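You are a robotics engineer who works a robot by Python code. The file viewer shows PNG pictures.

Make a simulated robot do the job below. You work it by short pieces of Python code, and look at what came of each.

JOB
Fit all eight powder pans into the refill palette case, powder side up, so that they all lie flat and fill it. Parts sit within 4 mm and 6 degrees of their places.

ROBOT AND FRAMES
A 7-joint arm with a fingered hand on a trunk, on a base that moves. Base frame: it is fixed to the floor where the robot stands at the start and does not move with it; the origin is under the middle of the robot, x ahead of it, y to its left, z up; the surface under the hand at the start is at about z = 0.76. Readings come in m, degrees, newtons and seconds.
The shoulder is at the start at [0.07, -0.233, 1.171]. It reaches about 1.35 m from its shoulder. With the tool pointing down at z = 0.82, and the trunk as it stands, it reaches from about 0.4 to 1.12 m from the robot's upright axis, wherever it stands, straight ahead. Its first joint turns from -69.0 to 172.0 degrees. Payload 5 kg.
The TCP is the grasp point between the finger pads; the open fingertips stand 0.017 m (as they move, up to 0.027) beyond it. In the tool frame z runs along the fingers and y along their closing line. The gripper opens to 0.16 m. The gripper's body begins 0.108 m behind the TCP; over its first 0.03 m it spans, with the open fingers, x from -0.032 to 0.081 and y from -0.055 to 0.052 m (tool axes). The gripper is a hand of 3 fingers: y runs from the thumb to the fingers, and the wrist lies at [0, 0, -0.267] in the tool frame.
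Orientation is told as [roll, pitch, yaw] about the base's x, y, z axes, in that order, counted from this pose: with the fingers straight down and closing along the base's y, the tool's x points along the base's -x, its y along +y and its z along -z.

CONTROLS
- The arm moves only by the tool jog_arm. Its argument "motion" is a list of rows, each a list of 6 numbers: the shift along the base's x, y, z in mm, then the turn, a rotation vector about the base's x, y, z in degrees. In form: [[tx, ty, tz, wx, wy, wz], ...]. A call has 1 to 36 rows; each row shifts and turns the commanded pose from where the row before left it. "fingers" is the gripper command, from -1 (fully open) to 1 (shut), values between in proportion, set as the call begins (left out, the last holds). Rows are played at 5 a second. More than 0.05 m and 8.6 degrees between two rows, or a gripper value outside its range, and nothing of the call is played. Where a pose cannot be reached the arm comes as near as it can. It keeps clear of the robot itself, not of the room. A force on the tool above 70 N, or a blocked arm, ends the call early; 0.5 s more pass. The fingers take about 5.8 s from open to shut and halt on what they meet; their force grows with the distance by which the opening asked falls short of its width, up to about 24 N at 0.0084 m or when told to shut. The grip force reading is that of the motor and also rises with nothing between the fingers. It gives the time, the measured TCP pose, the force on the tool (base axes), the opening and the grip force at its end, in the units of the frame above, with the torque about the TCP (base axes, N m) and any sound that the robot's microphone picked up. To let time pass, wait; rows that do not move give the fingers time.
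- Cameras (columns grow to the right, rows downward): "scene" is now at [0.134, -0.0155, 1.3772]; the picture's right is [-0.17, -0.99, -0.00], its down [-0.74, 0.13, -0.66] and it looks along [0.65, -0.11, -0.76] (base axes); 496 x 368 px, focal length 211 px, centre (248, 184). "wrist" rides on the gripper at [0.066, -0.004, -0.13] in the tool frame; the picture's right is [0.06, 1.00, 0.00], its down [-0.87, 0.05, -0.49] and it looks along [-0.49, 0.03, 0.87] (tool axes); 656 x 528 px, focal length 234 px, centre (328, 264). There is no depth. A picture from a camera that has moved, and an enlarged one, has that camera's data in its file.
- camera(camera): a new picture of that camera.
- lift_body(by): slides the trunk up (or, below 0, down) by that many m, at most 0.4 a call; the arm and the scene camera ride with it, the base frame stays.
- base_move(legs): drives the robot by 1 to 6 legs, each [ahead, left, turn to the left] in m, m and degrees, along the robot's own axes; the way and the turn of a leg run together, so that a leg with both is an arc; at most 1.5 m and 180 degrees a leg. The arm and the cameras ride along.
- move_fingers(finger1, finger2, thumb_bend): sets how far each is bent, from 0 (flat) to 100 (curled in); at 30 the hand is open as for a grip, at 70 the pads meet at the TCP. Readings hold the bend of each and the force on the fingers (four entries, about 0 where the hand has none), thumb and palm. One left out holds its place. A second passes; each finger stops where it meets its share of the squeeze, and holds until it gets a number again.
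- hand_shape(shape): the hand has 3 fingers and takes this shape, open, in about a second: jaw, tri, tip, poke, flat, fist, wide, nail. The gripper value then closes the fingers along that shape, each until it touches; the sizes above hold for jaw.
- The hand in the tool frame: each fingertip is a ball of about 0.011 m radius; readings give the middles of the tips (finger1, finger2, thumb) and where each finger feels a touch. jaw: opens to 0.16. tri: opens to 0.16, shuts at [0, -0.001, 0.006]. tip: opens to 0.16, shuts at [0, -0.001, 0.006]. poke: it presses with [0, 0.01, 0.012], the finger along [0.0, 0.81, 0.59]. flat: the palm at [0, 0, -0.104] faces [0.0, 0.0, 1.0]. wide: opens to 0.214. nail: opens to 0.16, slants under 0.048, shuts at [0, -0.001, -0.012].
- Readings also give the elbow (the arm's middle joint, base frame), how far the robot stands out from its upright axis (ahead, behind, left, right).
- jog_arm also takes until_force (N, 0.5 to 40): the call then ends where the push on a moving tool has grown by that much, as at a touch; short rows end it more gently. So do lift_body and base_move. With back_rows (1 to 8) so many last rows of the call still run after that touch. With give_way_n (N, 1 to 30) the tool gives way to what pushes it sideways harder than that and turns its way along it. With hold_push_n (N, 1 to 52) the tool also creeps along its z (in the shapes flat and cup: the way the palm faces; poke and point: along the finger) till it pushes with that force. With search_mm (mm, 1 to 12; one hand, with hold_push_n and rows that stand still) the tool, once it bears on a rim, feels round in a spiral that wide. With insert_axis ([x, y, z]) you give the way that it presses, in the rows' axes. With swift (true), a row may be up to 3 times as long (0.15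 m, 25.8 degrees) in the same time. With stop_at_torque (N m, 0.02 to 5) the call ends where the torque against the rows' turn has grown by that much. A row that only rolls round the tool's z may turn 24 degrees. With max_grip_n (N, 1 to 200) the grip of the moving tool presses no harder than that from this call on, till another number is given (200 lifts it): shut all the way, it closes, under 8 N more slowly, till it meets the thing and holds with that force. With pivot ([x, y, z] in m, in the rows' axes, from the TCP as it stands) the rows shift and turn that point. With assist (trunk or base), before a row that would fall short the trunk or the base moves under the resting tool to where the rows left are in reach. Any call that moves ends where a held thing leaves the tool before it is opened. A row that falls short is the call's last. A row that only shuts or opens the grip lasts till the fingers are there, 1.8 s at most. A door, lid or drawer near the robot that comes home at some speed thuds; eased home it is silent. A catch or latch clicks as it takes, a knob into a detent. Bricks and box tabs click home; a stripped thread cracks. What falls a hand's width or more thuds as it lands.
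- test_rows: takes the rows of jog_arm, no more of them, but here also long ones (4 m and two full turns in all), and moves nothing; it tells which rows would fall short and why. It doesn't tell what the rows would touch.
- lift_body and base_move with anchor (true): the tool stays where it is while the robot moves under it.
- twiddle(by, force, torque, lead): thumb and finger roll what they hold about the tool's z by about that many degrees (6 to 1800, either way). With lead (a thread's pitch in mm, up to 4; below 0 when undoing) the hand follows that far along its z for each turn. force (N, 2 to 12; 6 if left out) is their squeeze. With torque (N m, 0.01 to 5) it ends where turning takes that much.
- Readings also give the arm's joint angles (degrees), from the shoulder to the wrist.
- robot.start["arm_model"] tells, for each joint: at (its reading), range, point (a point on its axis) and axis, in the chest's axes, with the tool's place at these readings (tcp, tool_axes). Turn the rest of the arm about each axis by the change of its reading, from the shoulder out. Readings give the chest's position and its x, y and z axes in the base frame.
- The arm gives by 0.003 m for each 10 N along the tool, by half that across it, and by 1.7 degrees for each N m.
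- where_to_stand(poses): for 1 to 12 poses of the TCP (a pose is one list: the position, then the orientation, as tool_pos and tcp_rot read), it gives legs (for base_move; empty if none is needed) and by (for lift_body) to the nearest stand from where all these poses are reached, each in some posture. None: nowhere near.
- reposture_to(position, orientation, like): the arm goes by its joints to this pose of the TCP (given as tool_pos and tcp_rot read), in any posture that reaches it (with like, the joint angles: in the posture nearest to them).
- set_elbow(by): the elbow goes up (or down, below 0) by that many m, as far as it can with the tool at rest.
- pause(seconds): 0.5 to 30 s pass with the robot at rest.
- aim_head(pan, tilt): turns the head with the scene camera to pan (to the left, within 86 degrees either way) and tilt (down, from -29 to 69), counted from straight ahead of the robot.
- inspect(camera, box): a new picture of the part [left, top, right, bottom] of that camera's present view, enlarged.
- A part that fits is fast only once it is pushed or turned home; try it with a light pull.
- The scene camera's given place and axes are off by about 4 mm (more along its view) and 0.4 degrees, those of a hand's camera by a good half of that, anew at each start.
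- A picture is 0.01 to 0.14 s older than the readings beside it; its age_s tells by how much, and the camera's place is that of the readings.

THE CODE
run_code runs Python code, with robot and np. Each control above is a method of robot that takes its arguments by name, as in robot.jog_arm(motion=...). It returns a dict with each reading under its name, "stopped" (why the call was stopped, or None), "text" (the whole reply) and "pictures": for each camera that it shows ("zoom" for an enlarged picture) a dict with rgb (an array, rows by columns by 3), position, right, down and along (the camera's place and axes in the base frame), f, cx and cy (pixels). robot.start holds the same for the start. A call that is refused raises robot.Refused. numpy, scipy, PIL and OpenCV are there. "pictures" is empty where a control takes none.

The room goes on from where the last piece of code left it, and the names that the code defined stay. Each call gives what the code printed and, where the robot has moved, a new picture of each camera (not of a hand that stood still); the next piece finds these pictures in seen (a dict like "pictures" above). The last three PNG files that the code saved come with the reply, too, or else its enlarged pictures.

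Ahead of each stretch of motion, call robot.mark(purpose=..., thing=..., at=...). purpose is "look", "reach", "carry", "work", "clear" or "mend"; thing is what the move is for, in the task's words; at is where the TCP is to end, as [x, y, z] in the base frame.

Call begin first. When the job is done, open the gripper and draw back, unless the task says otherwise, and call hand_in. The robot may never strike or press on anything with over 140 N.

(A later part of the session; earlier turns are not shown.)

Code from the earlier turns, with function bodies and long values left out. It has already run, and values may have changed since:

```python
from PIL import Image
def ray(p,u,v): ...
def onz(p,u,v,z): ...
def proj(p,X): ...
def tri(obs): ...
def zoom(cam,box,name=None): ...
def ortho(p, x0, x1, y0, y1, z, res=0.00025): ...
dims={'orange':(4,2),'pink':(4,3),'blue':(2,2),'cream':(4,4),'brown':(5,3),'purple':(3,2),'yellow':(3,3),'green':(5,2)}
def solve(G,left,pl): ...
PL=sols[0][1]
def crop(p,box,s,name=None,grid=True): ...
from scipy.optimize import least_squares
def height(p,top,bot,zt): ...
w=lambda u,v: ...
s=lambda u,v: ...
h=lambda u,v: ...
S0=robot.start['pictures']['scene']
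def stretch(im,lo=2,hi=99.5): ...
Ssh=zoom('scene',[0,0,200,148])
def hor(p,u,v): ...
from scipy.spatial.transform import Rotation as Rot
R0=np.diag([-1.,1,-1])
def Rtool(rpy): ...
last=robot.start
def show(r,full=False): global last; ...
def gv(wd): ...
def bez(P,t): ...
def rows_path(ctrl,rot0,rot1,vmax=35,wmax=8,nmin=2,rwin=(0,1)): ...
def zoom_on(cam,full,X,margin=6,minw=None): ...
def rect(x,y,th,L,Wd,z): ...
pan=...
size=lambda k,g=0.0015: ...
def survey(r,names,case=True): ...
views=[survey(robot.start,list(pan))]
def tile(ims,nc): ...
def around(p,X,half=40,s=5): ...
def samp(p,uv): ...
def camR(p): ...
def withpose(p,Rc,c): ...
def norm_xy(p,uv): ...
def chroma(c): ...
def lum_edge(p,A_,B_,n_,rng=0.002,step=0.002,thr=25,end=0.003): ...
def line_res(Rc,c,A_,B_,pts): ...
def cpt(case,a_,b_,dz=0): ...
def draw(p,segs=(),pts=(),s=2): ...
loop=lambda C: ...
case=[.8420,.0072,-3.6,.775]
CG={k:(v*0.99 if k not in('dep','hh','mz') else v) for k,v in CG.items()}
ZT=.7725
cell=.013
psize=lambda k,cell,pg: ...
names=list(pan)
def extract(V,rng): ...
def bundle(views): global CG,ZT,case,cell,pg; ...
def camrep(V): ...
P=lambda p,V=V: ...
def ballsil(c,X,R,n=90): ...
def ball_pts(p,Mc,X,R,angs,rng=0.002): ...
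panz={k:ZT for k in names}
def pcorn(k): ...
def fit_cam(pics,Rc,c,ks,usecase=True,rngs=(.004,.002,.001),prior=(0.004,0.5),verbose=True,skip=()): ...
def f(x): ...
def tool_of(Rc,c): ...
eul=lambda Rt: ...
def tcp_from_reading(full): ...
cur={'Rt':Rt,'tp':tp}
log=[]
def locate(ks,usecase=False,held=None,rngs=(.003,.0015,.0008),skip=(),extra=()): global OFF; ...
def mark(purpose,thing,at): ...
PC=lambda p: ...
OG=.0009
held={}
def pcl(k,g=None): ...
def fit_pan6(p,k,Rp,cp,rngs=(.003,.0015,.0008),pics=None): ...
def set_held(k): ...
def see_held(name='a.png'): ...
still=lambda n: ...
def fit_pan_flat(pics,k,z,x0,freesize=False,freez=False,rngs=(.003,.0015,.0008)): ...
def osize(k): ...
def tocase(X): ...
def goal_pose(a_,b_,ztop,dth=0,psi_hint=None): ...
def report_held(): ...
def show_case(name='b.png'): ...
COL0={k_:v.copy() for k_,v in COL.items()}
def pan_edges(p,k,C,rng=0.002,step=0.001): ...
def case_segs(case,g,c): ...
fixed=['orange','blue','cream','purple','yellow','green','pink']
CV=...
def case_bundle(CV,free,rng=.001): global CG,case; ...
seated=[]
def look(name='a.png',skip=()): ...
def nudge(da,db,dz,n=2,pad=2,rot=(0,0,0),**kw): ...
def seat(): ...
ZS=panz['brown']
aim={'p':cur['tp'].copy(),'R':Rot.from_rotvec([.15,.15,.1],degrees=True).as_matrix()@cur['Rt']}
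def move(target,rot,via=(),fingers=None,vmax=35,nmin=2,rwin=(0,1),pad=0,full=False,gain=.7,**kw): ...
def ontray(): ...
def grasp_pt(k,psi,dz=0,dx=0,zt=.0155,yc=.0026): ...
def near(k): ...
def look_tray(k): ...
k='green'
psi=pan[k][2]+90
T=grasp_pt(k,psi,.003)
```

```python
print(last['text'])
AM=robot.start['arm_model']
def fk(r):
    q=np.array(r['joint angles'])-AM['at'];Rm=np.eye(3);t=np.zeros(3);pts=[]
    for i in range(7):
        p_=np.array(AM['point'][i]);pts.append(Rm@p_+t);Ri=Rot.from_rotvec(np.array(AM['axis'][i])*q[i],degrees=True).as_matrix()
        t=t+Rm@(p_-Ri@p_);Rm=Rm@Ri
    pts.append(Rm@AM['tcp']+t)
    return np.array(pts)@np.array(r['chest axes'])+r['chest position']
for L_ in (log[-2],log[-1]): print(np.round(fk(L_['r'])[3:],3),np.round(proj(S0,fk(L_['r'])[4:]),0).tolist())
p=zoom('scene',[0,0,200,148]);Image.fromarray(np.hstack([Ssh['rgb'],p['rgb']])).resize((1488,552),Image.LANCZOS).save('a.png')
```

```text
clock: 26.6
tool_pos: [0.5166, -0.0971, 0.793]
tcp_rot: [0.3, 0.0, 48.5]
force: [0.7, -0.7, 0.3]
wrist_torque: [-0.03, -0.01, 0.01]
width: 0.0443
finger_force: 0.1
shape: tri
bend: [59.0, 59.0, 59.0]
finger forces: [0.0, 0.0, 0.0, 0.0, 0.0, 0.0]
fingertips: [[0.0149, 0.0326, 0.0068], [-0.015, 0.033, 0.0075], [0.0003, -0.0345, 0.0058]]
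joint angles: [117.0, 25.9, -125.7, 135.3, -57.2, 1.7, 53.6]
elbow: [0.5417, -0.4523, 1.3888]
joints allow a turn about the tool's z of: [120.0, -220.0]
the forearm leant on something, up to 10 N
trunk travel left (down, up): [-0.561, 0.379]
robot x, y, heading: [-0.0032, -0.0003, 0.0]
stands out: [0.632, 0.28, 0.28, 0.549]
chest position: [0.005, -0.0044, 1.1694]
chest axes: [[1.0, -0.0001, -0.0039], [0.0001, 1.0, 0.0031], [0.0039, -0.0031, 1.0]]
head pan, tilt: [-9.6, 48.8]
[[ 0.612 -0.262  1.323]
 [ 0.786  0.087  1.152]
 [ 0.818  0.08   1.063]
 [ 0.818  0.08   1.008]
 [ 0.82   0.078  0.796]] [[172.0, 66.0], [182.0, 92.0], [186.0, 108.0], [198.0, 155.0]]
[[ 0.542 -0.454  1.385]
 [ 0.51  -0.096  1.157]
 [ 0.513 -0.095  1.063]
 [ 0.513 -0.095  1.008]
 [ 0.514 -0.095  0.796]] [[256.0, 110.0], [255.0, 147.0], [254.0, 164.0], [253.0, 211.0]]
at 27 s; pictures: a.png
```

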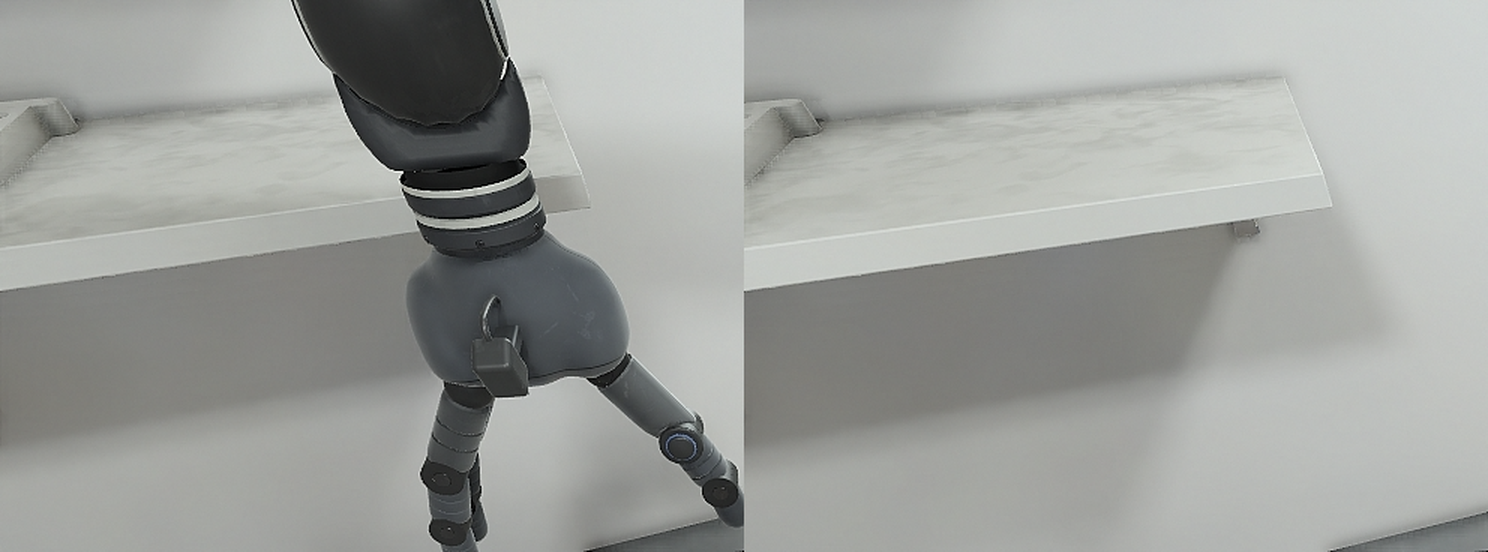

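```python
def pinch(n=5):
    show(robot.jog_arm(motion=still(1),fingers=1,max_grip_n=n));see_held()
move(grasp_pt(k,psi,zt=.0154),[0,0,psi],fingers=gv(.046))
look_tray(k)
if .0148<held['c'][2]<.0161 and abs(held['c'][0])<.0012: pinch()
```

```text
stopped: None | clock 27.3 | tool_pos [0.5173, -0.0961, 0.7901] | tcp_rot [0.3, 0.0, 48.5] | force [0.5, 0.3, 0.6] | width 0.0443 | finger_force 0.0 | finger forces [0.1, 0.1, 0.0, 0.0, 0.6, 0.0] | fingertips [[0.0149, 0.0326, 0.0068], [-0.015, 0.033, 0.0075], [0.0003, -0.0345, 0.0058]]
{'touch': [None, None, [0.001, -0.0352, 0.0171]], "joints allow a turn about the tool's z of": [120.0, -220.0]}
aim [521.17 -98.75 792.11] [ 0.   0.  48.5] 2 rows
fit n 627 med|r| 0.35 shift [-0.09  0.99  0.54] rot [-0.18 -0.   -0.02]
TCP [521.38 -97.93 792.45] [3.000e-02 1.000e-01 4.853e+01] OFF [4.3  0.85 2.31]
pan in tool [ 0.72 -2.99 15.74]
stopped: None | clock 28.0 | tool_pos [0.5173, -0.0961, 0.7903] | tcp_rot [0.3, 0.0, 48.5] | force [-0.3, 0.2, -0.1] | width 0.037 | finger_force 5.0 | finger forces [2.2, 2.2, 0.1, 0.0, 4.6, 0.0] | fingertips [[0.0149, 0.0295, 0.0074], [-0.0148, 0.0299, 0.0075], [-0.0001, -0.0314, 0.0049]]
{'mean force': [0.04, -0.18, 0.71], 'touch': [[0.0113, 0.0294, 0.0193], [-0.0104, 0.0286, 0.0187], [0.001, -0.0347, 0.0187]], "joints allow a turn about the tool's z of": [120.0, -220.0]}
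in hand [ 1.19 -2.95 14.69] normal tilt (tool x,y) [-0.88 -1.23] yaw -89.23 [[80, 17, 88, 4]] 0.16
at 28 s; pictures: scene, wrist, a.png
```

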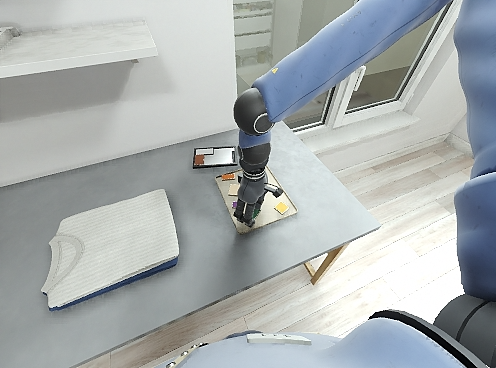

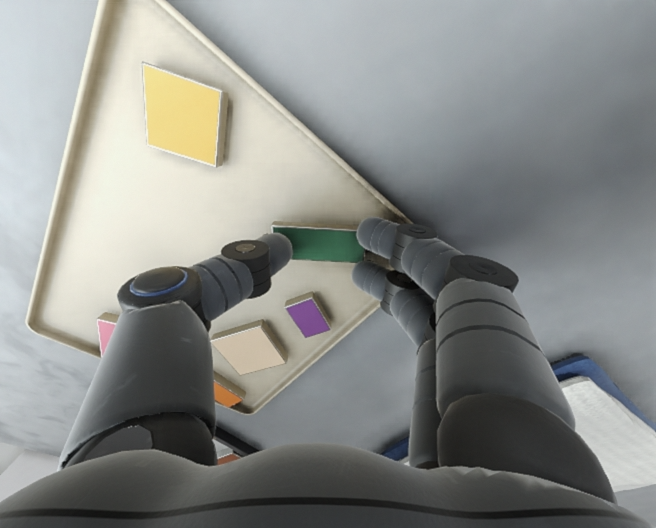

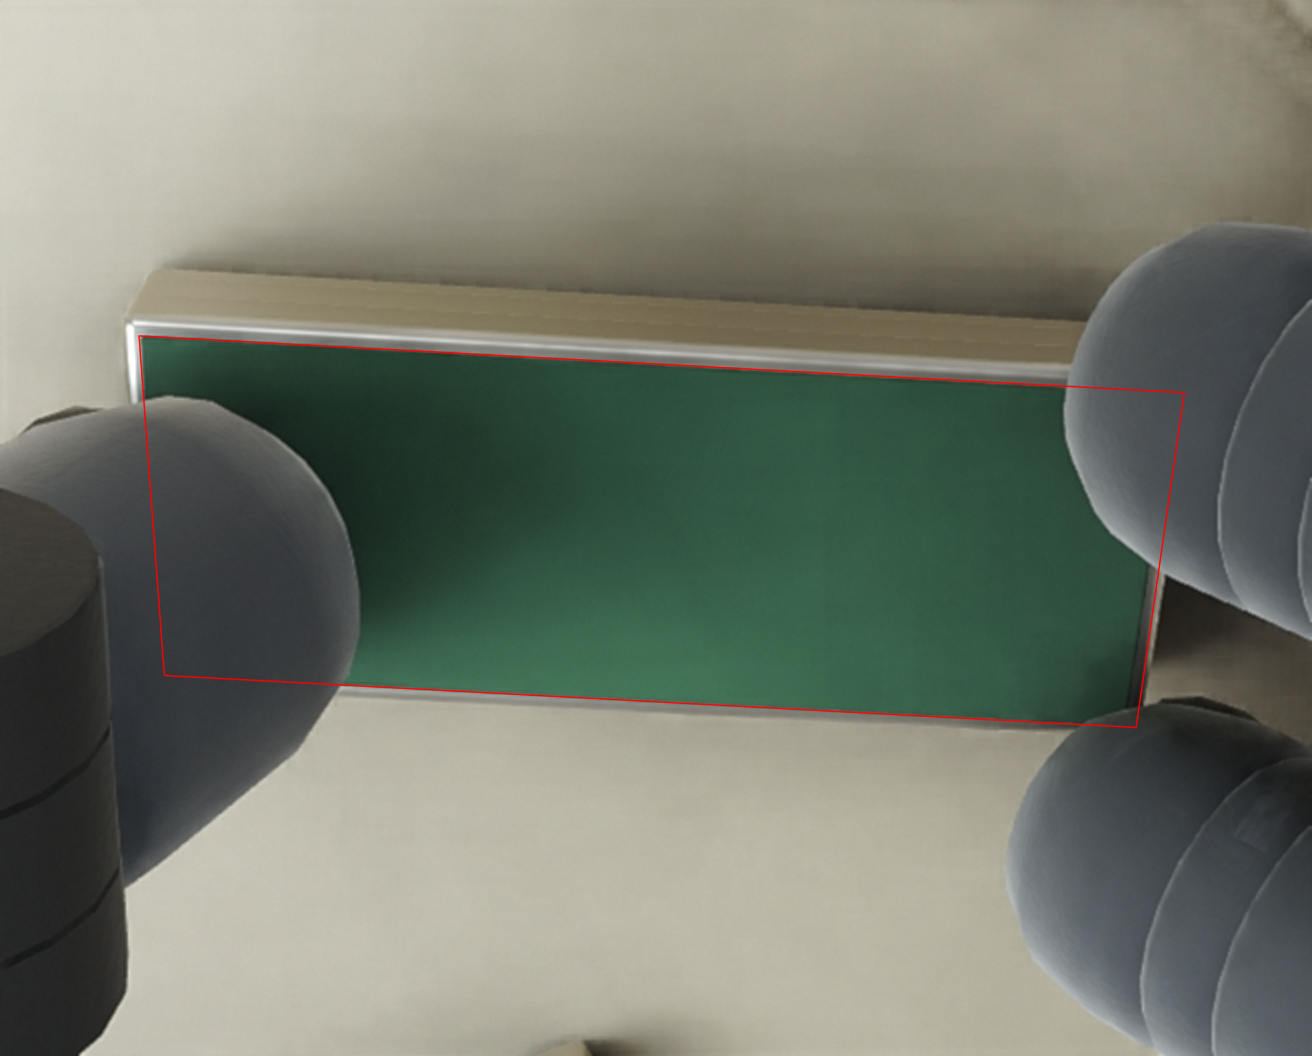

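```python
def pan_edges(p,k,C,rng=0.002,step=0.001):
    ref=COL0[k]-COL0[k].mean();rel=np.linalg.norm(ref)/COL0[k].mean();ref=ref/np.linalg.norm(ref)
    out=[];ctr=C.mean(0)
    for i in range(4):
        A_,B_=C[i],C[(i+1)%4];L=np.linalg.norm(B_-A_);t=(B_-A_)/L;n_=(A_+B_)/2-ctr;n_-=t*(n_@t);n_/=np.linalg.norm(n_)
        s_=np.arange(0.001,L-0.001,step);o=np.arange(-rng-0.0012,rng+0.001,0.00004)
        X=A_+s_[:,None,None]*t+o[None,:,None]*n_
        uv=proj(p,X.reshape(-1,3)).reshape(len(s_),len(o),2);I=samp(p,uv);pts=[]
        for j in range(len(s_)):
            if np.isnan(I[j]).any(): continue
            c0=I[j,:14].mean(0);d0=c0-c0.mean();s0=d0@ref
            if s0<8 or s0<.55*rel*c0.mean() or s0<.9*np.linalg.norm(d0): continue
            sg=(I[j]-I[j].mean(1,keepdims=True))@ref
            m=np.argmax(sg<.55*s0)
            if m<22 or m>len(o)-20: continue
            hi=sg[m-22:m-12].mean();lo=sg[m:m+18].min()
            if lo>.45*hi: continue
            h_=(hi+lo)/2;m2=m-12+np.argmax(sg[m-12:]<h_);f_=(sg[m2-1]-h_)/(sg[m2-1]-sg[m2]+1e-9)
            if 0<=f_<=1: pts.append(uv[j,m2-1]*(1-f_)+uv[j,m2]*f_)
        out.append(norm_xy(p,np.array(pts).reshape(-1,2)))
    return out
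L_=log[0]
tests=[(withpose(p,L_['Rc'],L_['c']),k_) for p,k_ in zip(L_['pics'][1:],['yellow','green','purple'])]+[(withpose(V_[k_],V_['Rc'],V_['c']),k_) for V_ in views[1:] for k_ in fixed if V_.get(k_) is not None]
for q,k_ in tests:
    x,n_,e=fit_pan_flat([q],k_,ZT,pan[k_],True);print(k_,np.round((x[:2]-pan[k_][:2])*1e3,2),round(x[2]-pan[k_][2],2),np.round(x[4:]*1e3,2),n_,round(e,2))
set_held(k);see_held()
```

```text
yellow [ 0.01 -0.04] 0.01 [3.18 3.19] [34 34 34 34] 0.06
green [-0.07  0.09] 0.01 [3.08 3.19] [39  0 38 21] 0.08
purple [-0.09  0.12] 0.02 [3.11 3.14] [28 21 34 20] 0.06
orange [-0.    0.04] 0.02 [3.19 3.16] [47 21 47 21] 0.04
blue [-0.04 -0.02] 0.01 [3.31 3.32] [21 21 21 21] 0.05
cream [-0.12  0.06] -0.08 [3.08 3.03] [47 47 47 47] 0.07
purple [-0.05  0.03] -0.0 [3.14 3.17] [34 21 34 21] 0.04
yellow [-0.01 -0.03] 0.01 [3.08 3.27] [22  0 31 34] 0.03
green [ 0.01 -0.01] 0.01 [3.26 3.22] [60 21 60 21] 0.04
pink [ 0.02 -0.01] -0.01 [3.18 3.21] [47 34 19 32] 0.05
orange [-0.01 -0.01] 0.0 [3.08 3.08] [ 0 12 38  0] 0.04
blue [0.02 0.01] 0.0 [3.16 3.18] [21 21 21 21] 0.06
cream [-0.11 -0.02] -0.07 [3.01 3.07] [47 28  0  6] 0.06
purple [ 0.01 -0.01] -0.0 [3.15 3.18] [34 21 34 21] 0.06
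pink [ 0.01 -0.  ] -0.01 [3.13 3.16] [47 13 22 34] 0.06
in hand [ 0.57 -3.17 16.  ] normal tilt (tool x,y) [-0.34  0.42] yaw -90.05 [[81, 19, 90, 5]] 0.11
at 28 s; pictures: a.png
```

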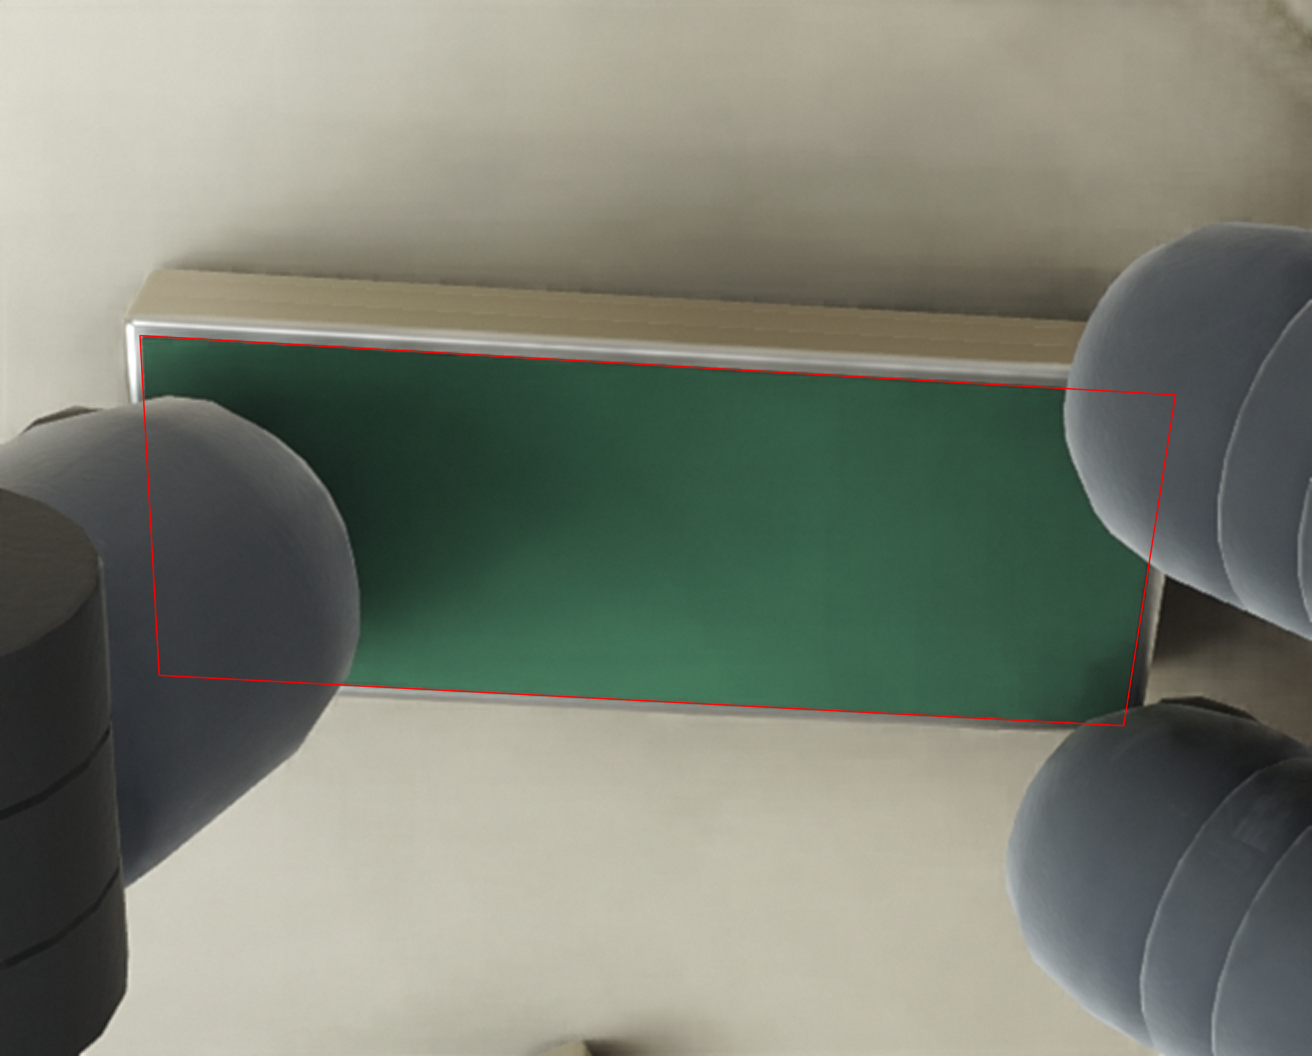

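```python
pg=.00316
psize=lambda k,cell,g:tuple(np.array(dims[k])*cell-g+(.00011 if (k=='cream' and g>.003) else 0))
def box(k):
    ab=tocase(rect(*pan[k],*psize(k,cell,OG),0));return dict(a0=ab[:,0].min(),a1=ab[:,0].max(),b0=ab[:,1].min(),b1=ab[:,1].max())
see_held(None)
AN,AF,BL,BR,AM_,BM,AB,BB=-51.85,51.7,84.25,-84.2,13.0,6.6,25.9,-71.35
sa,sb=osize(k);ga,gb=AN+sa/2+.15,box('brown')['b0']-sb/2-.15
def carry(ga,gb,da,db,psi_hint,up=.0105,side=(-.03,-.03)):
    mark('carry',held['k']+' powder pan',goal_pose(ga,gb,ZS+.003,psi_hint=psi_hint)[0])
    T,rot=goal_pose(ga+da,gb+db,ZS+up,psi_hint=psi_hint);s_=cur['tp']
    move(T,rot,via=[s_+[0,0,.035],s_+[0,0,.05],T+[*side,.028],T+[0,0,.018]],vmax=35,rwin=(.15,.85))
    look(skip=(0,));print('goal',round(ga,2),round(gb,2))
carry(ga,gb,2,-3,0)
show_case()
```

```text
in hand [ 0.67 -3.16 15.78] normal tilt (tool x,y) [-0.05  0.5 ] yaw -90.1 [[81, 19, 90, 5]] 0.11
stopped: None | clock 31.2 | tool_pos [0.8018, 0.0257, 0.8034] | tcp_rot [0.7, 0.1, -3.6] | force [-0.1, 0.5, 0.2] | width 0.0375 | finger_force 5.1 | finger forces [2.8, 2.5, 0.0, 0.0, 5.4, 0.0] | fingertips [[0.015, 0.0306, 0.0067], [-0.0148, 0.0299, 0.0075], [-0.0001, -0.0314, 0.0049]]
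{'touch': [[0.0116, 0.0297, 0.0183], [-0.0114, 0.0285, 0.0192], [0.0005, -0.0349, 0.0187]], "joints allow a turn about the tool's z of": [90.0, -260.0]}
aim [806.12  23.36 805.84] [ 0.5  -0.05 -3.54] 13 rows
fit n 460 med|r| 0.21 shift [-0.42 -2.86  1.2 ] rot [0.05 0.09 0.13]
TCP [806.63  22.06 804.98] [ 0.69 -0.02 -3.35] OFF [ 3.68 -1.72  3.4 ]
in hand [ 0.56 -3.16 15.88] normal tilt (tool x,y) [-1.82  0.1 ] yaw -90.11 [[77, 14, 83, 1]] 0.18
green centre a,b [-36.49   9.73] above seat 9.54 turn 0.19 a [-49.09 -48.89 -24.09 -23.88] b [-22.26 -22.17  41.63  41.72] corner z [ 8.81  9.47 10.26  9.6 ]
goal -39.19 13.94
at 31 s; pictures: scene, wrist, a.png, b.png
```

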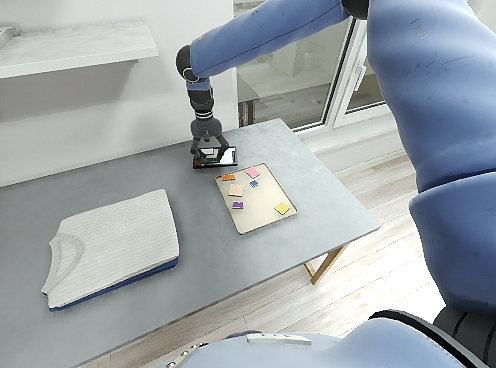

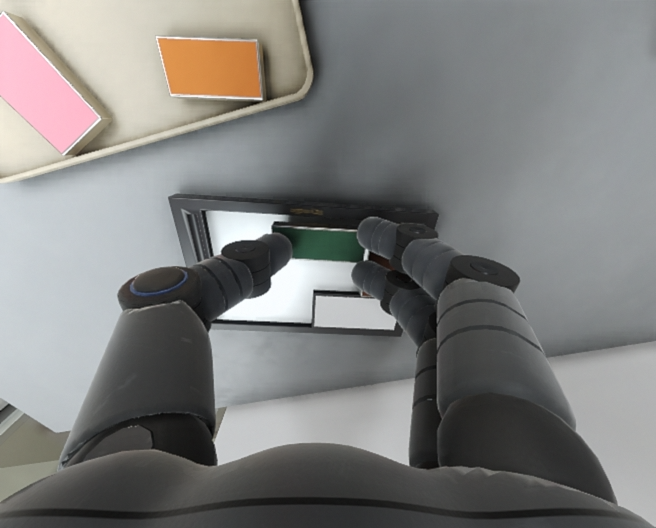

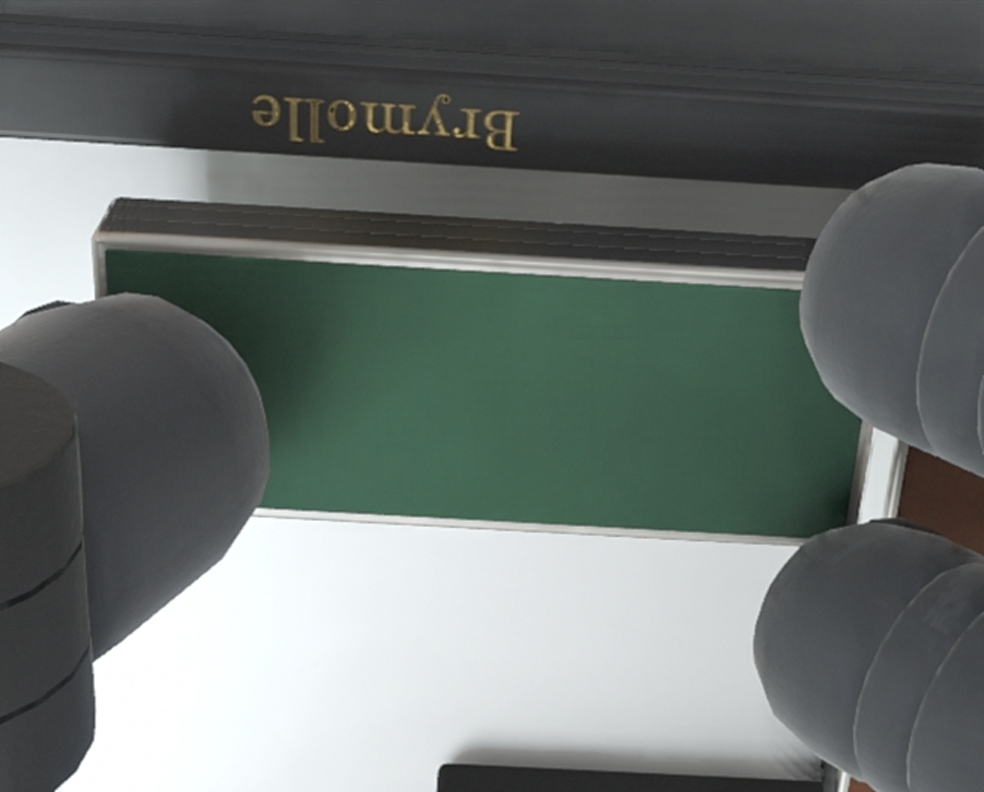

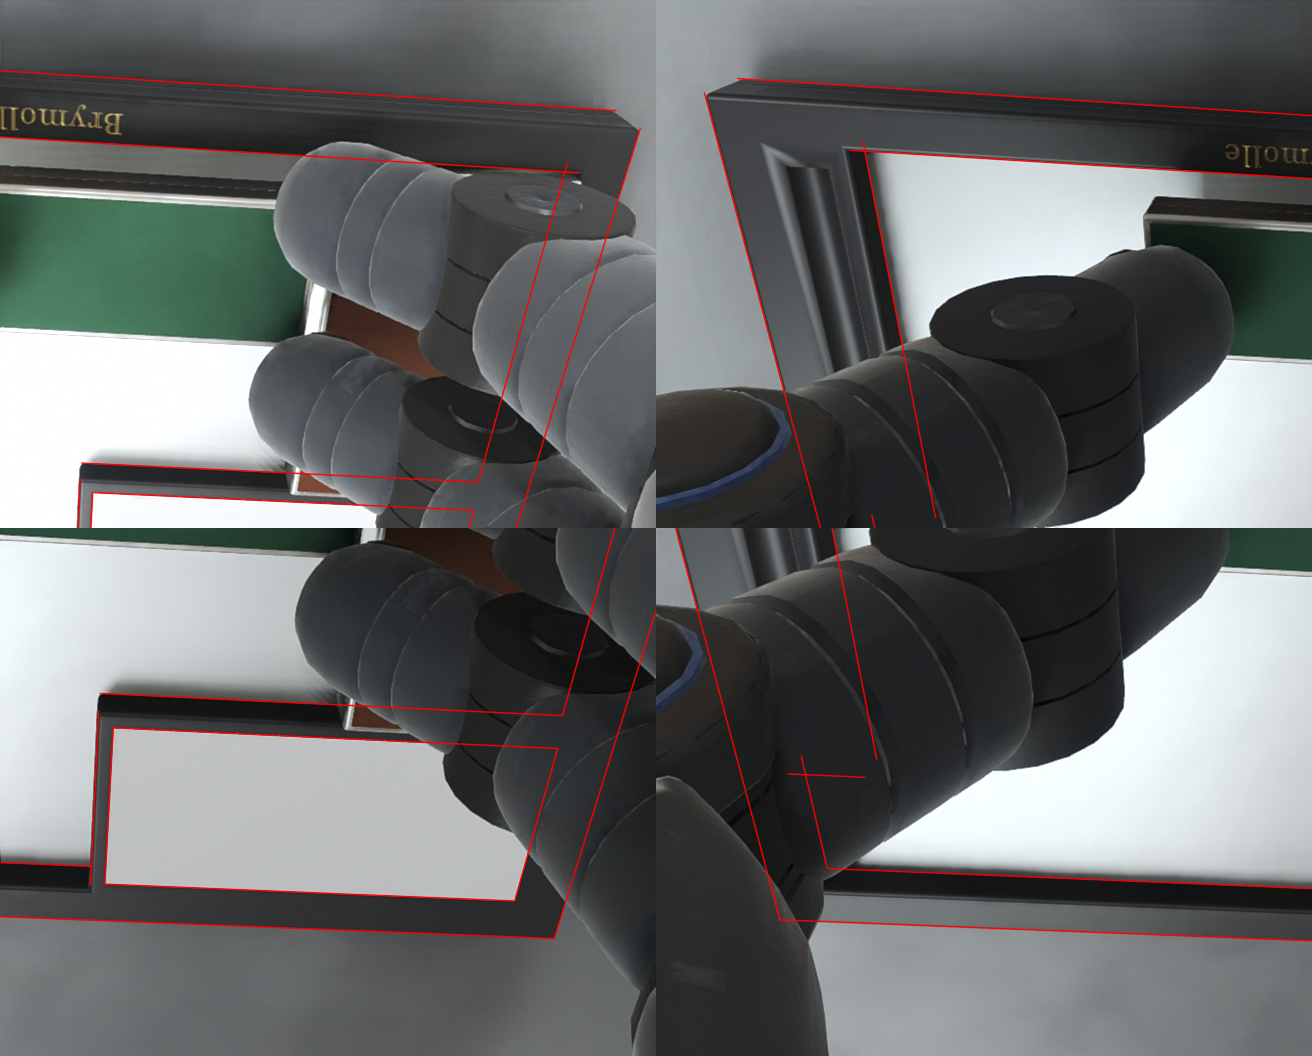

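```python
def goal_pose(a_,b_,ztop,dth=0,psi_hint=None,roll=0):
    k=held['k'];u,v,w_,h_=PL[k];base=case[2]+dth+(0 if h_>=w_ else 90);best=None
    if psi_hint is None: psi_hint=eul(cur['Rt'])[2]
    d=R0@held['R'][:,0];th0=np.degrees(np.arctan2(d[1],d[0]));per=90 if w_==h_ else 180
    ps=psi_hint+(base-th0-psi_hint+per/2)%per-per/2
    X=cpt(case,a_,b_);X[2]=ztop;rot=[roll,0,ps]
    return X-Rtool(rot)@held['c'],rot
def lower(a_,b_,up,vmax=2.5,**kw):
    T,rot=goal_pose(a_,b_,ZS+up/1e3,**kw);v=np.r_[cur['tp'][:2]*.7+T[:2]*.3,T[2]]
    move(T,rot,via=[v],vmax=vmax,pad=2);look(skip=(0,));print('goal',round(ga,2),round(gb,2))
lower(ga+.2,gb-.2,4.0)
```

```text
stopped: None | clock 32.7 | tool_pos [0.8008, 0.0288, 0.7961] | tcp_rot [0.2, 0.1, -3.5] | force [0.4, 0.3, 0.3] | width 0.0375 | finger_force 4.7 | finger forces [2.8, 2.5, 0.0, 0.1, 5.5, 0.0] | fingertips [[0.015, 0.0306, 0.0067], [-0.0148, 0.0299, 0.0075], [-0.0001, -0.0314, 0.0049]]
{'mean force': [0.07, 0.0, -0.28], 'touch': [[0.0102, 0.0291, 0.0182], [-0.0117, 0.0291, 0.019], [0.0005, -0.0349, 0.0193]], "joints allow a turn about the tool's z of": [90.0, -270.0]}
aim [804.41  26.42 799.41] [ 0.    0.   -3.53] 7 rows
fit n 465 med|r| 0.27 shift [-0.41 -1.78 -0.53] rot [ 0.12 -0.09  0.16]
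TCP [804.09  25.95 799.37] [ 0.31  0.02 -3.29] OFF [ 3.48 -3.04  2.97]
in hand [ 0.62 -3.19 15.73] normal tilt (tool x,y) [-1.93  0.21] yaw -90.17 [[77, 14, 85, 3]] 0.18
green centre a,b [-39.34  13.31] above seat 4.1 turn 0.18 a [-51.94 -51.74 -26.94 -26.74] b [-18.68 -18.6   45.21  45.29] corner z [3.62 3.72 4.57 4.47]
goal -39.19 13.94
at 33 s; pictures: scene, wrist, a.png
```

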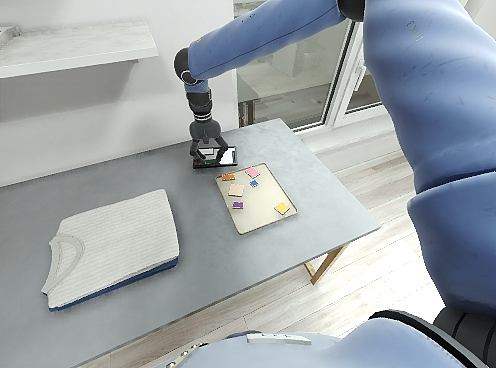

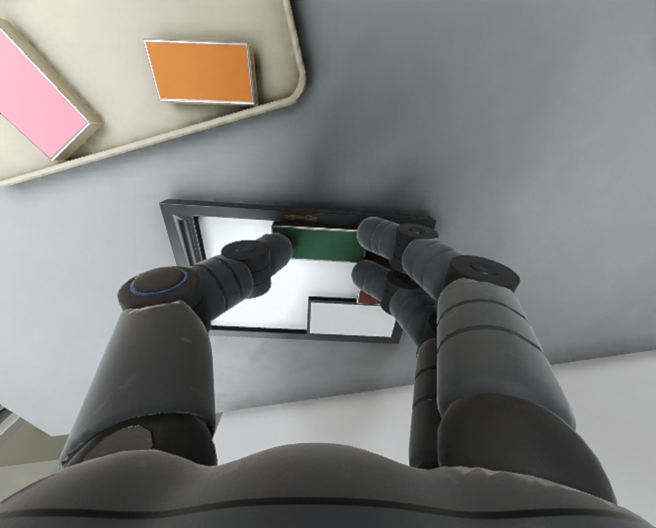

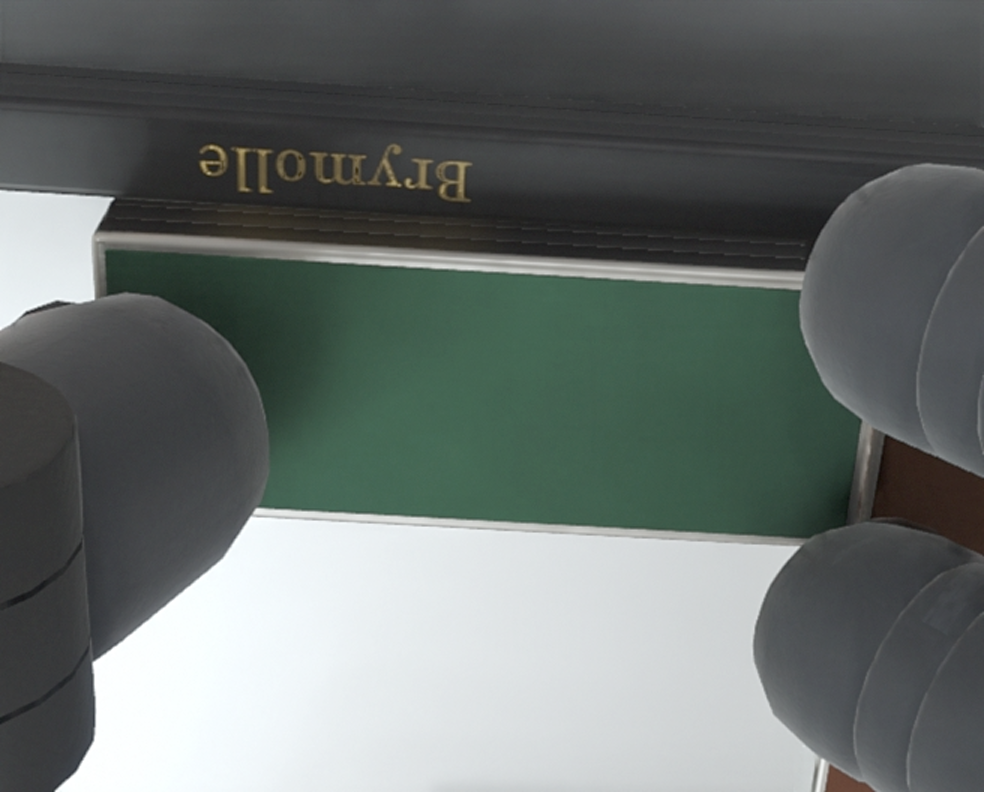

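```python
_nudge=nudge
def nudge(da,db,dz,**kw):
    r=_nudge(da,db,dz,**kw);aim['p']=aim['p']+cpt(case,da,db,dz)-cpt(case,0,0);return r
def release(extra=.009):
    mark('clear',held['k']+' powder pan',cur['tp'])
    show(robot.jog_arm(motion=still(1),fingers=gv(last['width']+extra)))
    cp=cur['tp']+cur['Rt']@held['c'];held['c']=held['c']+cur['Rt'].T@[0,0,ZS-cp[2]]
    seat();print({a_:round(b_,2) for a_,b_ in box(held['k']).items()})
nudge(.1,.7,-.5,n=1)
Rp,cp=look(skip=(0,))
if abs(tocase(cp)-[ga,gb]).max()<.45: release()
```

```text
stopped: None | clock 33.4 | tool_pos [0.8003, 0.0289, 0.7973] | tcp_rot [0.2, 0.1, -3.5] | force [0.5, -1.0, 1.2] | width 0.0375 | finger_force 4.9 | finger forces [2.4, 2.3, 0.0, 0.0, 6.1, 0.0] | fingertips [[0.015, 0.0306, 0.0067], [-0.0148, 0.0299, 0.0075], [-0.0001, -0.0314, 0.0049]]
{'mean force': [0.12, -0.75, 0.09], 'touch': [[0.0108, 0.029, 0.0187], [-0.0113, 0.0293, 0.018], [0.0007, -0.0343, 0.019]], "joints allow a turn about the tool's z of": [90.0, -270.0]}
fit n 474 med|r| 0.31 shift [ 0.67 -0.09 -0.56] rot [ 0.14 -0.08  0.34]
TCP [804.32  26.71 799.04] [ 0.32 -0.01 -3.25] OFF [ 4.33 -2.41  2.5 ]
in hand [ 0.57 -3.54 15.83] normal tilt (tool x,y) [-1.91 -0.14] yaw -90.08 [[77, 14, 83, 2]] 0.18
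green centre a,b [-39.09  13.74] above seat 3.67 turn 0.32 a [-51.76 -51.41 -26.76 -26.41] b [-18.28 -18.13  45.61  45.76] corner z [3.   3.51 4.34 3.83]
stopped: None | clock 34.4 | tool_pos [0.8004, 0.0293, 0.7973] | tcp_rot [0.2, 0.1, -3.4] | force [0.5, -0.5, 0.4] | width 0.046 | finger_force 0.0 | finger forces [0.0, 0.1, 0.1, 0.0, 0.1, 0.0] | fingertips [[0.0151, 0.0339, 0.0053], [-0.0151, 0.0342, 0.0062], [0.0002, -0.0355, 0.0049]]
{'mean force': [-0.13, -0.21, 0.25], "joints allow a turn about the tool's z of": [90.0, -270.0]}
fit n 497 med|r| 0.33 shift [-0.15 -0.69 -0.11] rot [ 0.1  -0.07  0.33]
TCP [804.35  27.15 799.02] [ 0.32 -0.   -3.23] OFF [ 4.35 -2.48  2.48]
in hand [ 0.66 -4.   19.73] normal tilt (tool x,y) [-0.43 -0.03] yaw -90.28 [[86, 34, 99, 9]] 0.19
green centre a,b [-39.18  13.74] above seat -0.26 turn 0.13 a [-51.76 -51.61 -26.74 -26.59] b [-18.23 -18.17  45.65  45.71] corner z [-0.55 -0.16  0.03 -0.36]
flat fit [-39.04  13.83] z-seat -0.58 [52 21 59  5] 0.22
{'a0': np.float64(-51.56), 'a1': np.float64(-26.52), 'b0': np.float64(-18.12), 'b1': np.float64(45.78)}
at 34 s; pictures: scene, wrist, a.png
```

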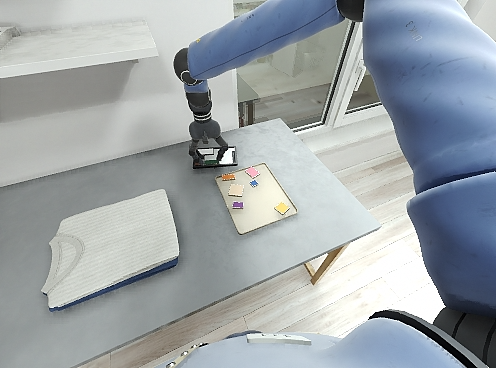

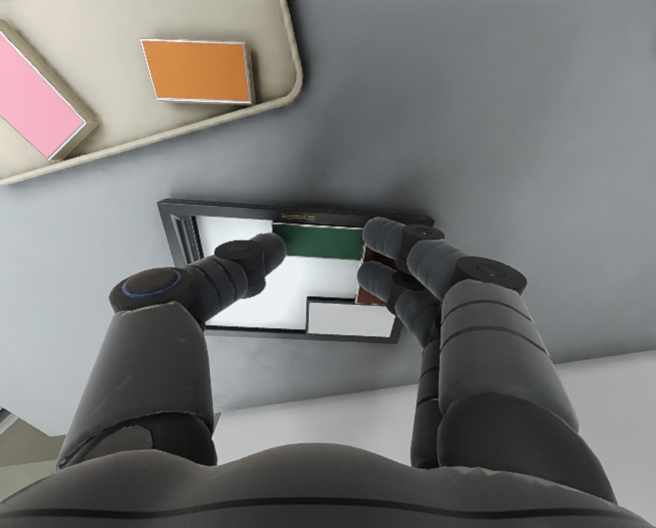

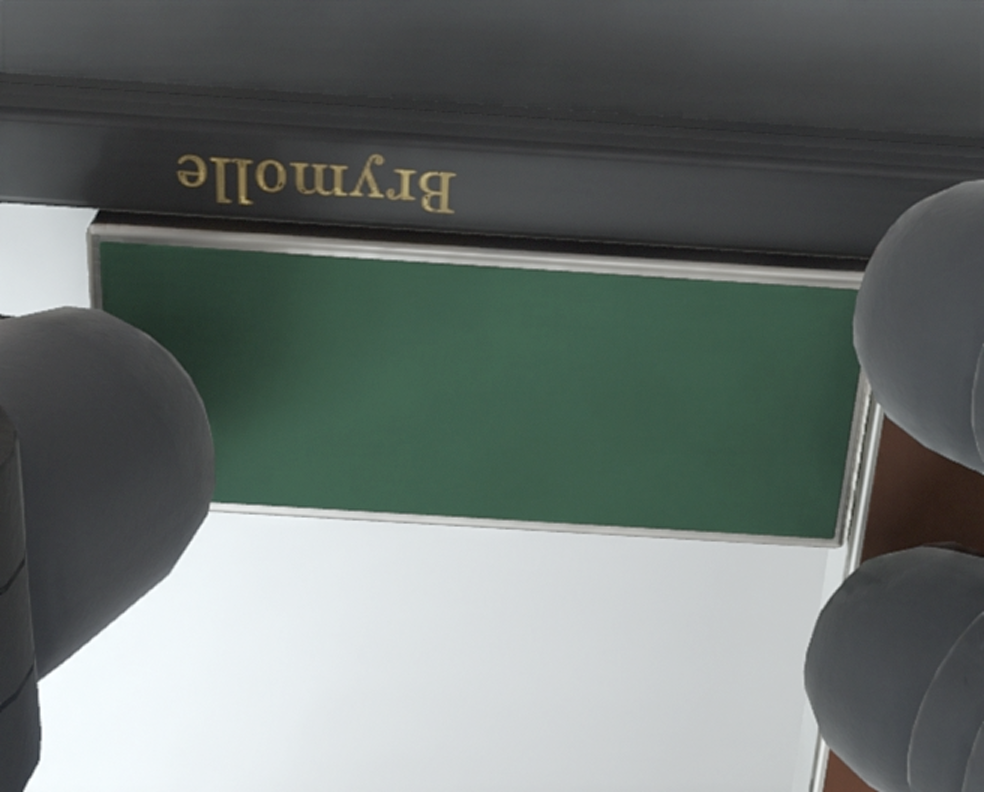

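```python
zp=[(zoom_on('wrist',cur['full'],pcorn(n),8),n) for n in ('orange','pink')]
V_=dict(pics=list(cur['pics']),pp=zp,Rc=cur['Rc'],c=cur['c'])
for p,n in zp:
    x,n_,e=fit_pan_flat([PC(p)],n,ZT,pan[n],freez=True);print(n,np.round((x[:2]-pan[n][:2])*1e3,2),round(x[2]-pan[n][2],2),round((x[3]-ZT)*1e3,2),n_,round(e,2))
CV.append(V_)
for V_ in CV: V_['PE']=[(s_[0],s_[1],e) for p,k_ in V_['pp'] for s_,e in zip(loop(pcorn(k_)),pan_edges(withpose(p,V_['Rc'],V_['c']),k_,pcorn(k_),.0015)) if len(e)>2]
case_old=list(case);CG_old=dict(CG)
case_bundle(CV,list(CG))
Rt,tp=tool_of(CV[-1]['Rc'],CV[-1]['c']);print(tp,eul(Rt))
for n in seated:
    x,n_,e=fit_pan_flat([withpose(p,CV[-1]['Rc'],CV[-1]['c']) for p in cur['pics']+[held['pic']]],n,ZS,pan[n],freez=True);print(n,np.round(tocase(x[:2]),2),round(x[2]-case[2],2),round((x[3]-ZS)*1e3,2),n_,round(e,2))
```

```text
orange [-0.04 -0.97] 0.31 -0.71 [47 21 47 21] 0.11
pink [ 0.44 -0.53] 0.26 -0.23 [40  0 23 34] 0.09
[(0, 29, 0.1), (1, 36, 0.0), (2, 16, 0.2), (3, 43, -0.1), (4, 10, 0.4), (5, 4, -0.1), (6, 36, 0.2), (7, 75, 0.1), (8, 81, -0.1), (9, 56, 0.4), (10, 90, -0.1), (11, 1, -1.0), (12, 15, -0.0), (13, 34, -0.1), (14, 15, 0.0), (15, 34, -0.2)] 0.23308087055576404
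[(0, 29, 0.8), (1, 36, 0.0), (2, 17, -0.4), (3, 43, -0.3), (4, 8, -0.7), (5, 4, -0.2), (6, 36, -0.0), (7, 75, -0.1), (8, 3, -0.2), (9, 57, 0.0), (10, 90, -0.1), (11, 57, 0.1), (12, 15, -0.4), (13, 34, -0.2), (14, 15, -0.4), (15, 34, -0.3)] 0.22202688008426547
[(0, 14, 1.5), (1, 36, 0.1), (2, 17, -0.6), (3, 43, 0.1), (4, 7, -0.5), (5, 4, -0.0), (6, 36, 0.2), (7, 62, -0.2), (8, 2, 0.5), (9, 57, 0.0), (10, 90, -0.0), (11, 33, 0.2), (12, 15, -0.5), (13, 34, -0.3), (14, 15, -0.3), (15, 34, -0.3)] 0.21496100110225744
[(0, 15, -5.8), (1, 2, -1.1), (2, 2, -1.4), (3, 5, 1.1), (4, 2, 3.1), (5, 1, 0.5), (6, 57, -0.2), (7, 82, 0.1), (9, 72, -0.1), (10, 58, -0.1), (11, 19, -0.1), (12, 11, 0.2), (13, 34, 0.2), (14, 5, -0.3), (15, 1, -2.6)] 0.21782053209171715
[(1, 40, 0.0), (2, 21, 0.3), (3, 28, 0.2), (6, 16, 0.8), (7, 26, -0.1), (8, 27, 0.1), (9, 27, -0.6), (10, 94, 0.1), (11, 12, -0.5), (12, 13, 0.4), (13, 34, 0.2), (14, 19, 0.5), (15, 62, 0.2)] 0.31365081009000784
[ 0.84184  0.00713 -3.70789  0.77665] {'an': -51.93, 'af': 51.42, 'bl': 84.33, 'br': -84.16, 'am': 13.2, 'bm': 6.66, 'ab': 25.85, 'bb': -71.44, 'oa': 59.95, 'ob': 92.27, 'dep': 5.66, 'hh': 10.1, 'm0': 15.85, 'm1': 50.05, 'm2': 9.4, 'm3': 82.43, 'mz': 0.06, 'rr': 1.26, 'ro': 1.61}
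[0.80464891 0.0276095  0.79902983] [ 0.18030246  0.11190195 -3.47944057]
brown [-19.56  65.3 ] 0.0 0.06 [ 0  0 54 46] 0.13
green [-38.82  14.23] -90.15 -0.92 [116  41 128  11] 0.24
at 34 s; pictures: 210_zoom.png, 211_zoom.png
```

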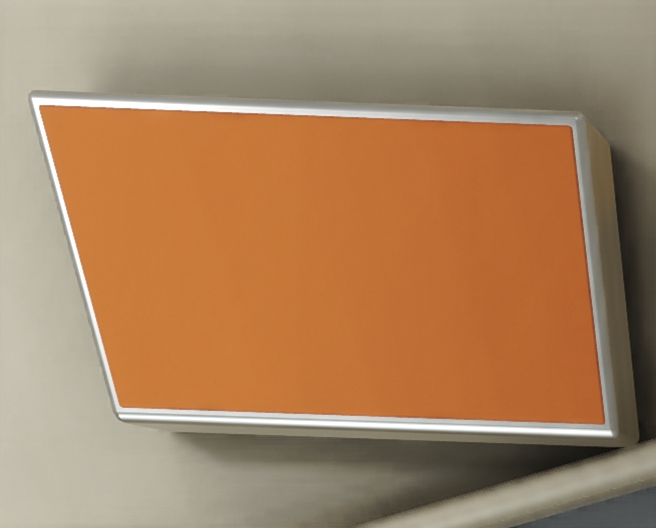

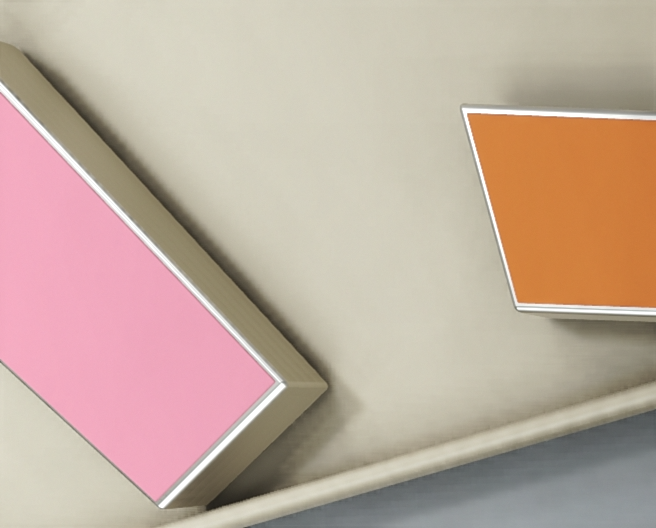

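```python
case=list(case_old);CG=dict(CG_old)
def case_bundle(CV,free,rng=.0008):
    global case,CG
    for V_ in CV:
        V_.setdefault('dc',np.zeros(4));S=case_segs(case+V_['dc'],CG,V_['c']);V_['CE']=[np.concatenate([lum_edge(withpose(p,V_['Rc'],V_['c']),*s_,rng=rng,thr=18) for p in V_['pics']]) for s_ in S]
        for i in range(16):
            if len(V_['CE'][i])<4 or i in V_.get('skip',()): V_['CE'][i]=np.zeros((0,3))
    n=len(free);x0=np.r_[case,[CG[k_] for k_ in free],np.zeros(9*len(CV))]
    def un(x): return x[:4],{**CG,**dict(zip(free,x[4:4+n]))},[(Rot.from_rotvec(q[3:6]).as_matrix()@V_['Rc'],V_['c']+q[:3],V_['dc']+np.r_[q[6:],0]*V_.get('moved',0)) for q,V_ in zip(x[4+n:].reshape(-1,9),CV)]
    def f(x,rep=False):
        cs,g,cams=un(x);res=[]
        for V_,(Rc,c,dc) in zip(CV,cams):
            rr=[line_res(Rc,c,s_[0],s_[1],e) for s_,e in zip(case_segs(cs+dc,g,c),V_['CE'])];r2=[line_res(Rc,c,*q) for q in V_['PE']];res+=rr+r2
            if rep: print([(i,len(a_),round(float(np.median(a_)),1)) for i,a_ in enumerate(rr) if len(a_)],round(np.median(abs(np.concatenate(r2))),2),np.round(dc*[1e3,1e3,1,1],2))
        return np.concatenate(res+[(x[4:4+n]-x0[4:4+n])*2,x[4+n:]*.1])
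    s_=least_squares(f,x0,loss='soft_l1',f_scale=.6,x_scale='jac',max_nfev=50);f(s_.x,True)
    cs,CG,cams=un(s_.x);case=list(cs)
    for V_,(Rc,c,dc) in zip(CV,cams): V_['Rc'],V_['c'],V_['dc']=Rc,c,dc
    print(np.round(case,5),{k_:round(float(v),2) for k_,v in CG.items()})
CV[-1]['moved']=1;CV[-2]['skip']=(0,)
case_bundle(CV,list(CG))
dc=CV[-1]['dc'].copy();case=list(np.array(case)+dc)
for V_ in CV: V_['dc']=V_['dc']-dc
Rt,tp=tool_of(CV[-1]['Rc'],CV[-1]['c']);aim['p']=aim['p']+tp-cur['tp'];cur.update(Rt=Rt,tp=tp,Rc=CV[-1]['Rc'],c=CV[-1]['c']);print(tp,eul(Rt))
def refit(ns=None,pics=None):
    for n in ns or seated:
        x,n_,e=fit_pan_flat([PC(p) for p in (pics or cur['pics']+[held['pic']])],n,ZS,pan[n],rngs=(.002,.0008))
        ok=max(n_[0],n_[2])>5 and max(n_[1],n_[3])>5
        if ok: pan[n]=list(x[:3])
        panz[n]=ZS
        print(n,'ok' if ok else 'hidden',{a_:round(float(b_),2) for a_,b_ in box(n).items()},'turn',round((x[2]-case[2]+45)%90-45,2),n_,round(e,2))
refit()
```

```text
[(0, 29, -0.5), (1, 36, -0.1), (2, 16, 0.2), (3, 43, -0.2), (4, 10, 0.5), (5, 4, -0.1), (6, 36, 0.2), (7, 75, 0.1), (8, 81, 0.0), (9, 56, 0.2), (10, 90, -0.1), (12, 15, 0.4), (13, 34, -0.1), (14, 15, -0.2), (15, 34, -0.1)] 0.24 [0. 0. 0. 0.]
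[(0, 29, 0.1), (1, 36, -0.1), (2, 17, -0.4), (3, 43, -0.3), (4, 8, -0.4), (5, 4, -0.2), (6, 36, 0.1), (7, 75, -0.1), (9, 57, -0.0), (10, 90, -0.1), (11, 57, -0.2), (12, 15, -0.2), (13, 34, -0.2), (14, 15, -0.4), (15, 34, -0.2)] 0.21 [0. 0. 0. 0.]
[(0, 13, 1.1), (1, 36, 0.1), (2, 17, -0.3), (3, 43, 0.2), (4, 7, -0.3), (5, 4, 0.2), (6, 36, 0.3), (7, 62, -0.2), (9, 57, -0.0), (10, 90, 0.1), (11, 31, 0.1), (12, 15, -0.3), (13, 34, -0.2), (14, 15, -0.3), (15, 34, -0.2)] 0.2 [0. 0. 0. 0.]
[(3, 4, 0.1), (6, 57, -0.0), (7, 81, 0.1), (8, 12, -0.2), (9, 72, -0.0), (10, 58, 0.0), (11, 17, 0.3), (12, 11, 0.2), (13, 34, 0.1)] 0.25 [0. 0. 0. 0.]
[(1, 39, 0.0), (2, 21, 0.2), (3, 39, 0.1), (6, 18, -0.3), (7, 25, -0.0), (8, 27, 0.1), (9, 25, -0.1), (10, 94, -0.0), (11, 12, -0.1), (12, 11, -0.1), (13, 34, 0.2), (14, 19, 0.4), (15, 62, 0.2)] 0.13 [ 0.22  0.12 -0.2   0.  ]
[ 0.84178  0.00709 -3.67084  0.77634] {'an': -51.91, 'af': 51.33, 'bl': 84.1, 'br': -84.23, 'am': 13.14, 'bm': 6.65, 'ab': 25.86, 'bb': -71.43, 'oa': 59.86, 'ob': 92.22, 'dep': 5.23, 'hh': 9.78, 'm0': 15.87, 'm1': 50.09, 'm2': 9.4, 'm3': 82.5, 'mz': 0.4, 'rr': 0.71, 'ro': 0.77}
[0.80477399 0.02760799 0.79930678] [ 0.2797281   0.17694931 -3.52165803]
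brown ok {'a0': -51.46, 'a1': 12.5, 'b0': 46.22, 'b1': 84.31} turn 0.1 [ 0  0 57 46] 0.14
green ok {'a0': -51.74, 'a1': -26.66, 'b0': -17.99, 'b1': 45.92} turn -0.06 [116  41 128  11] 0.49
at 34 s; pictures: none, as the robot has not moved
```

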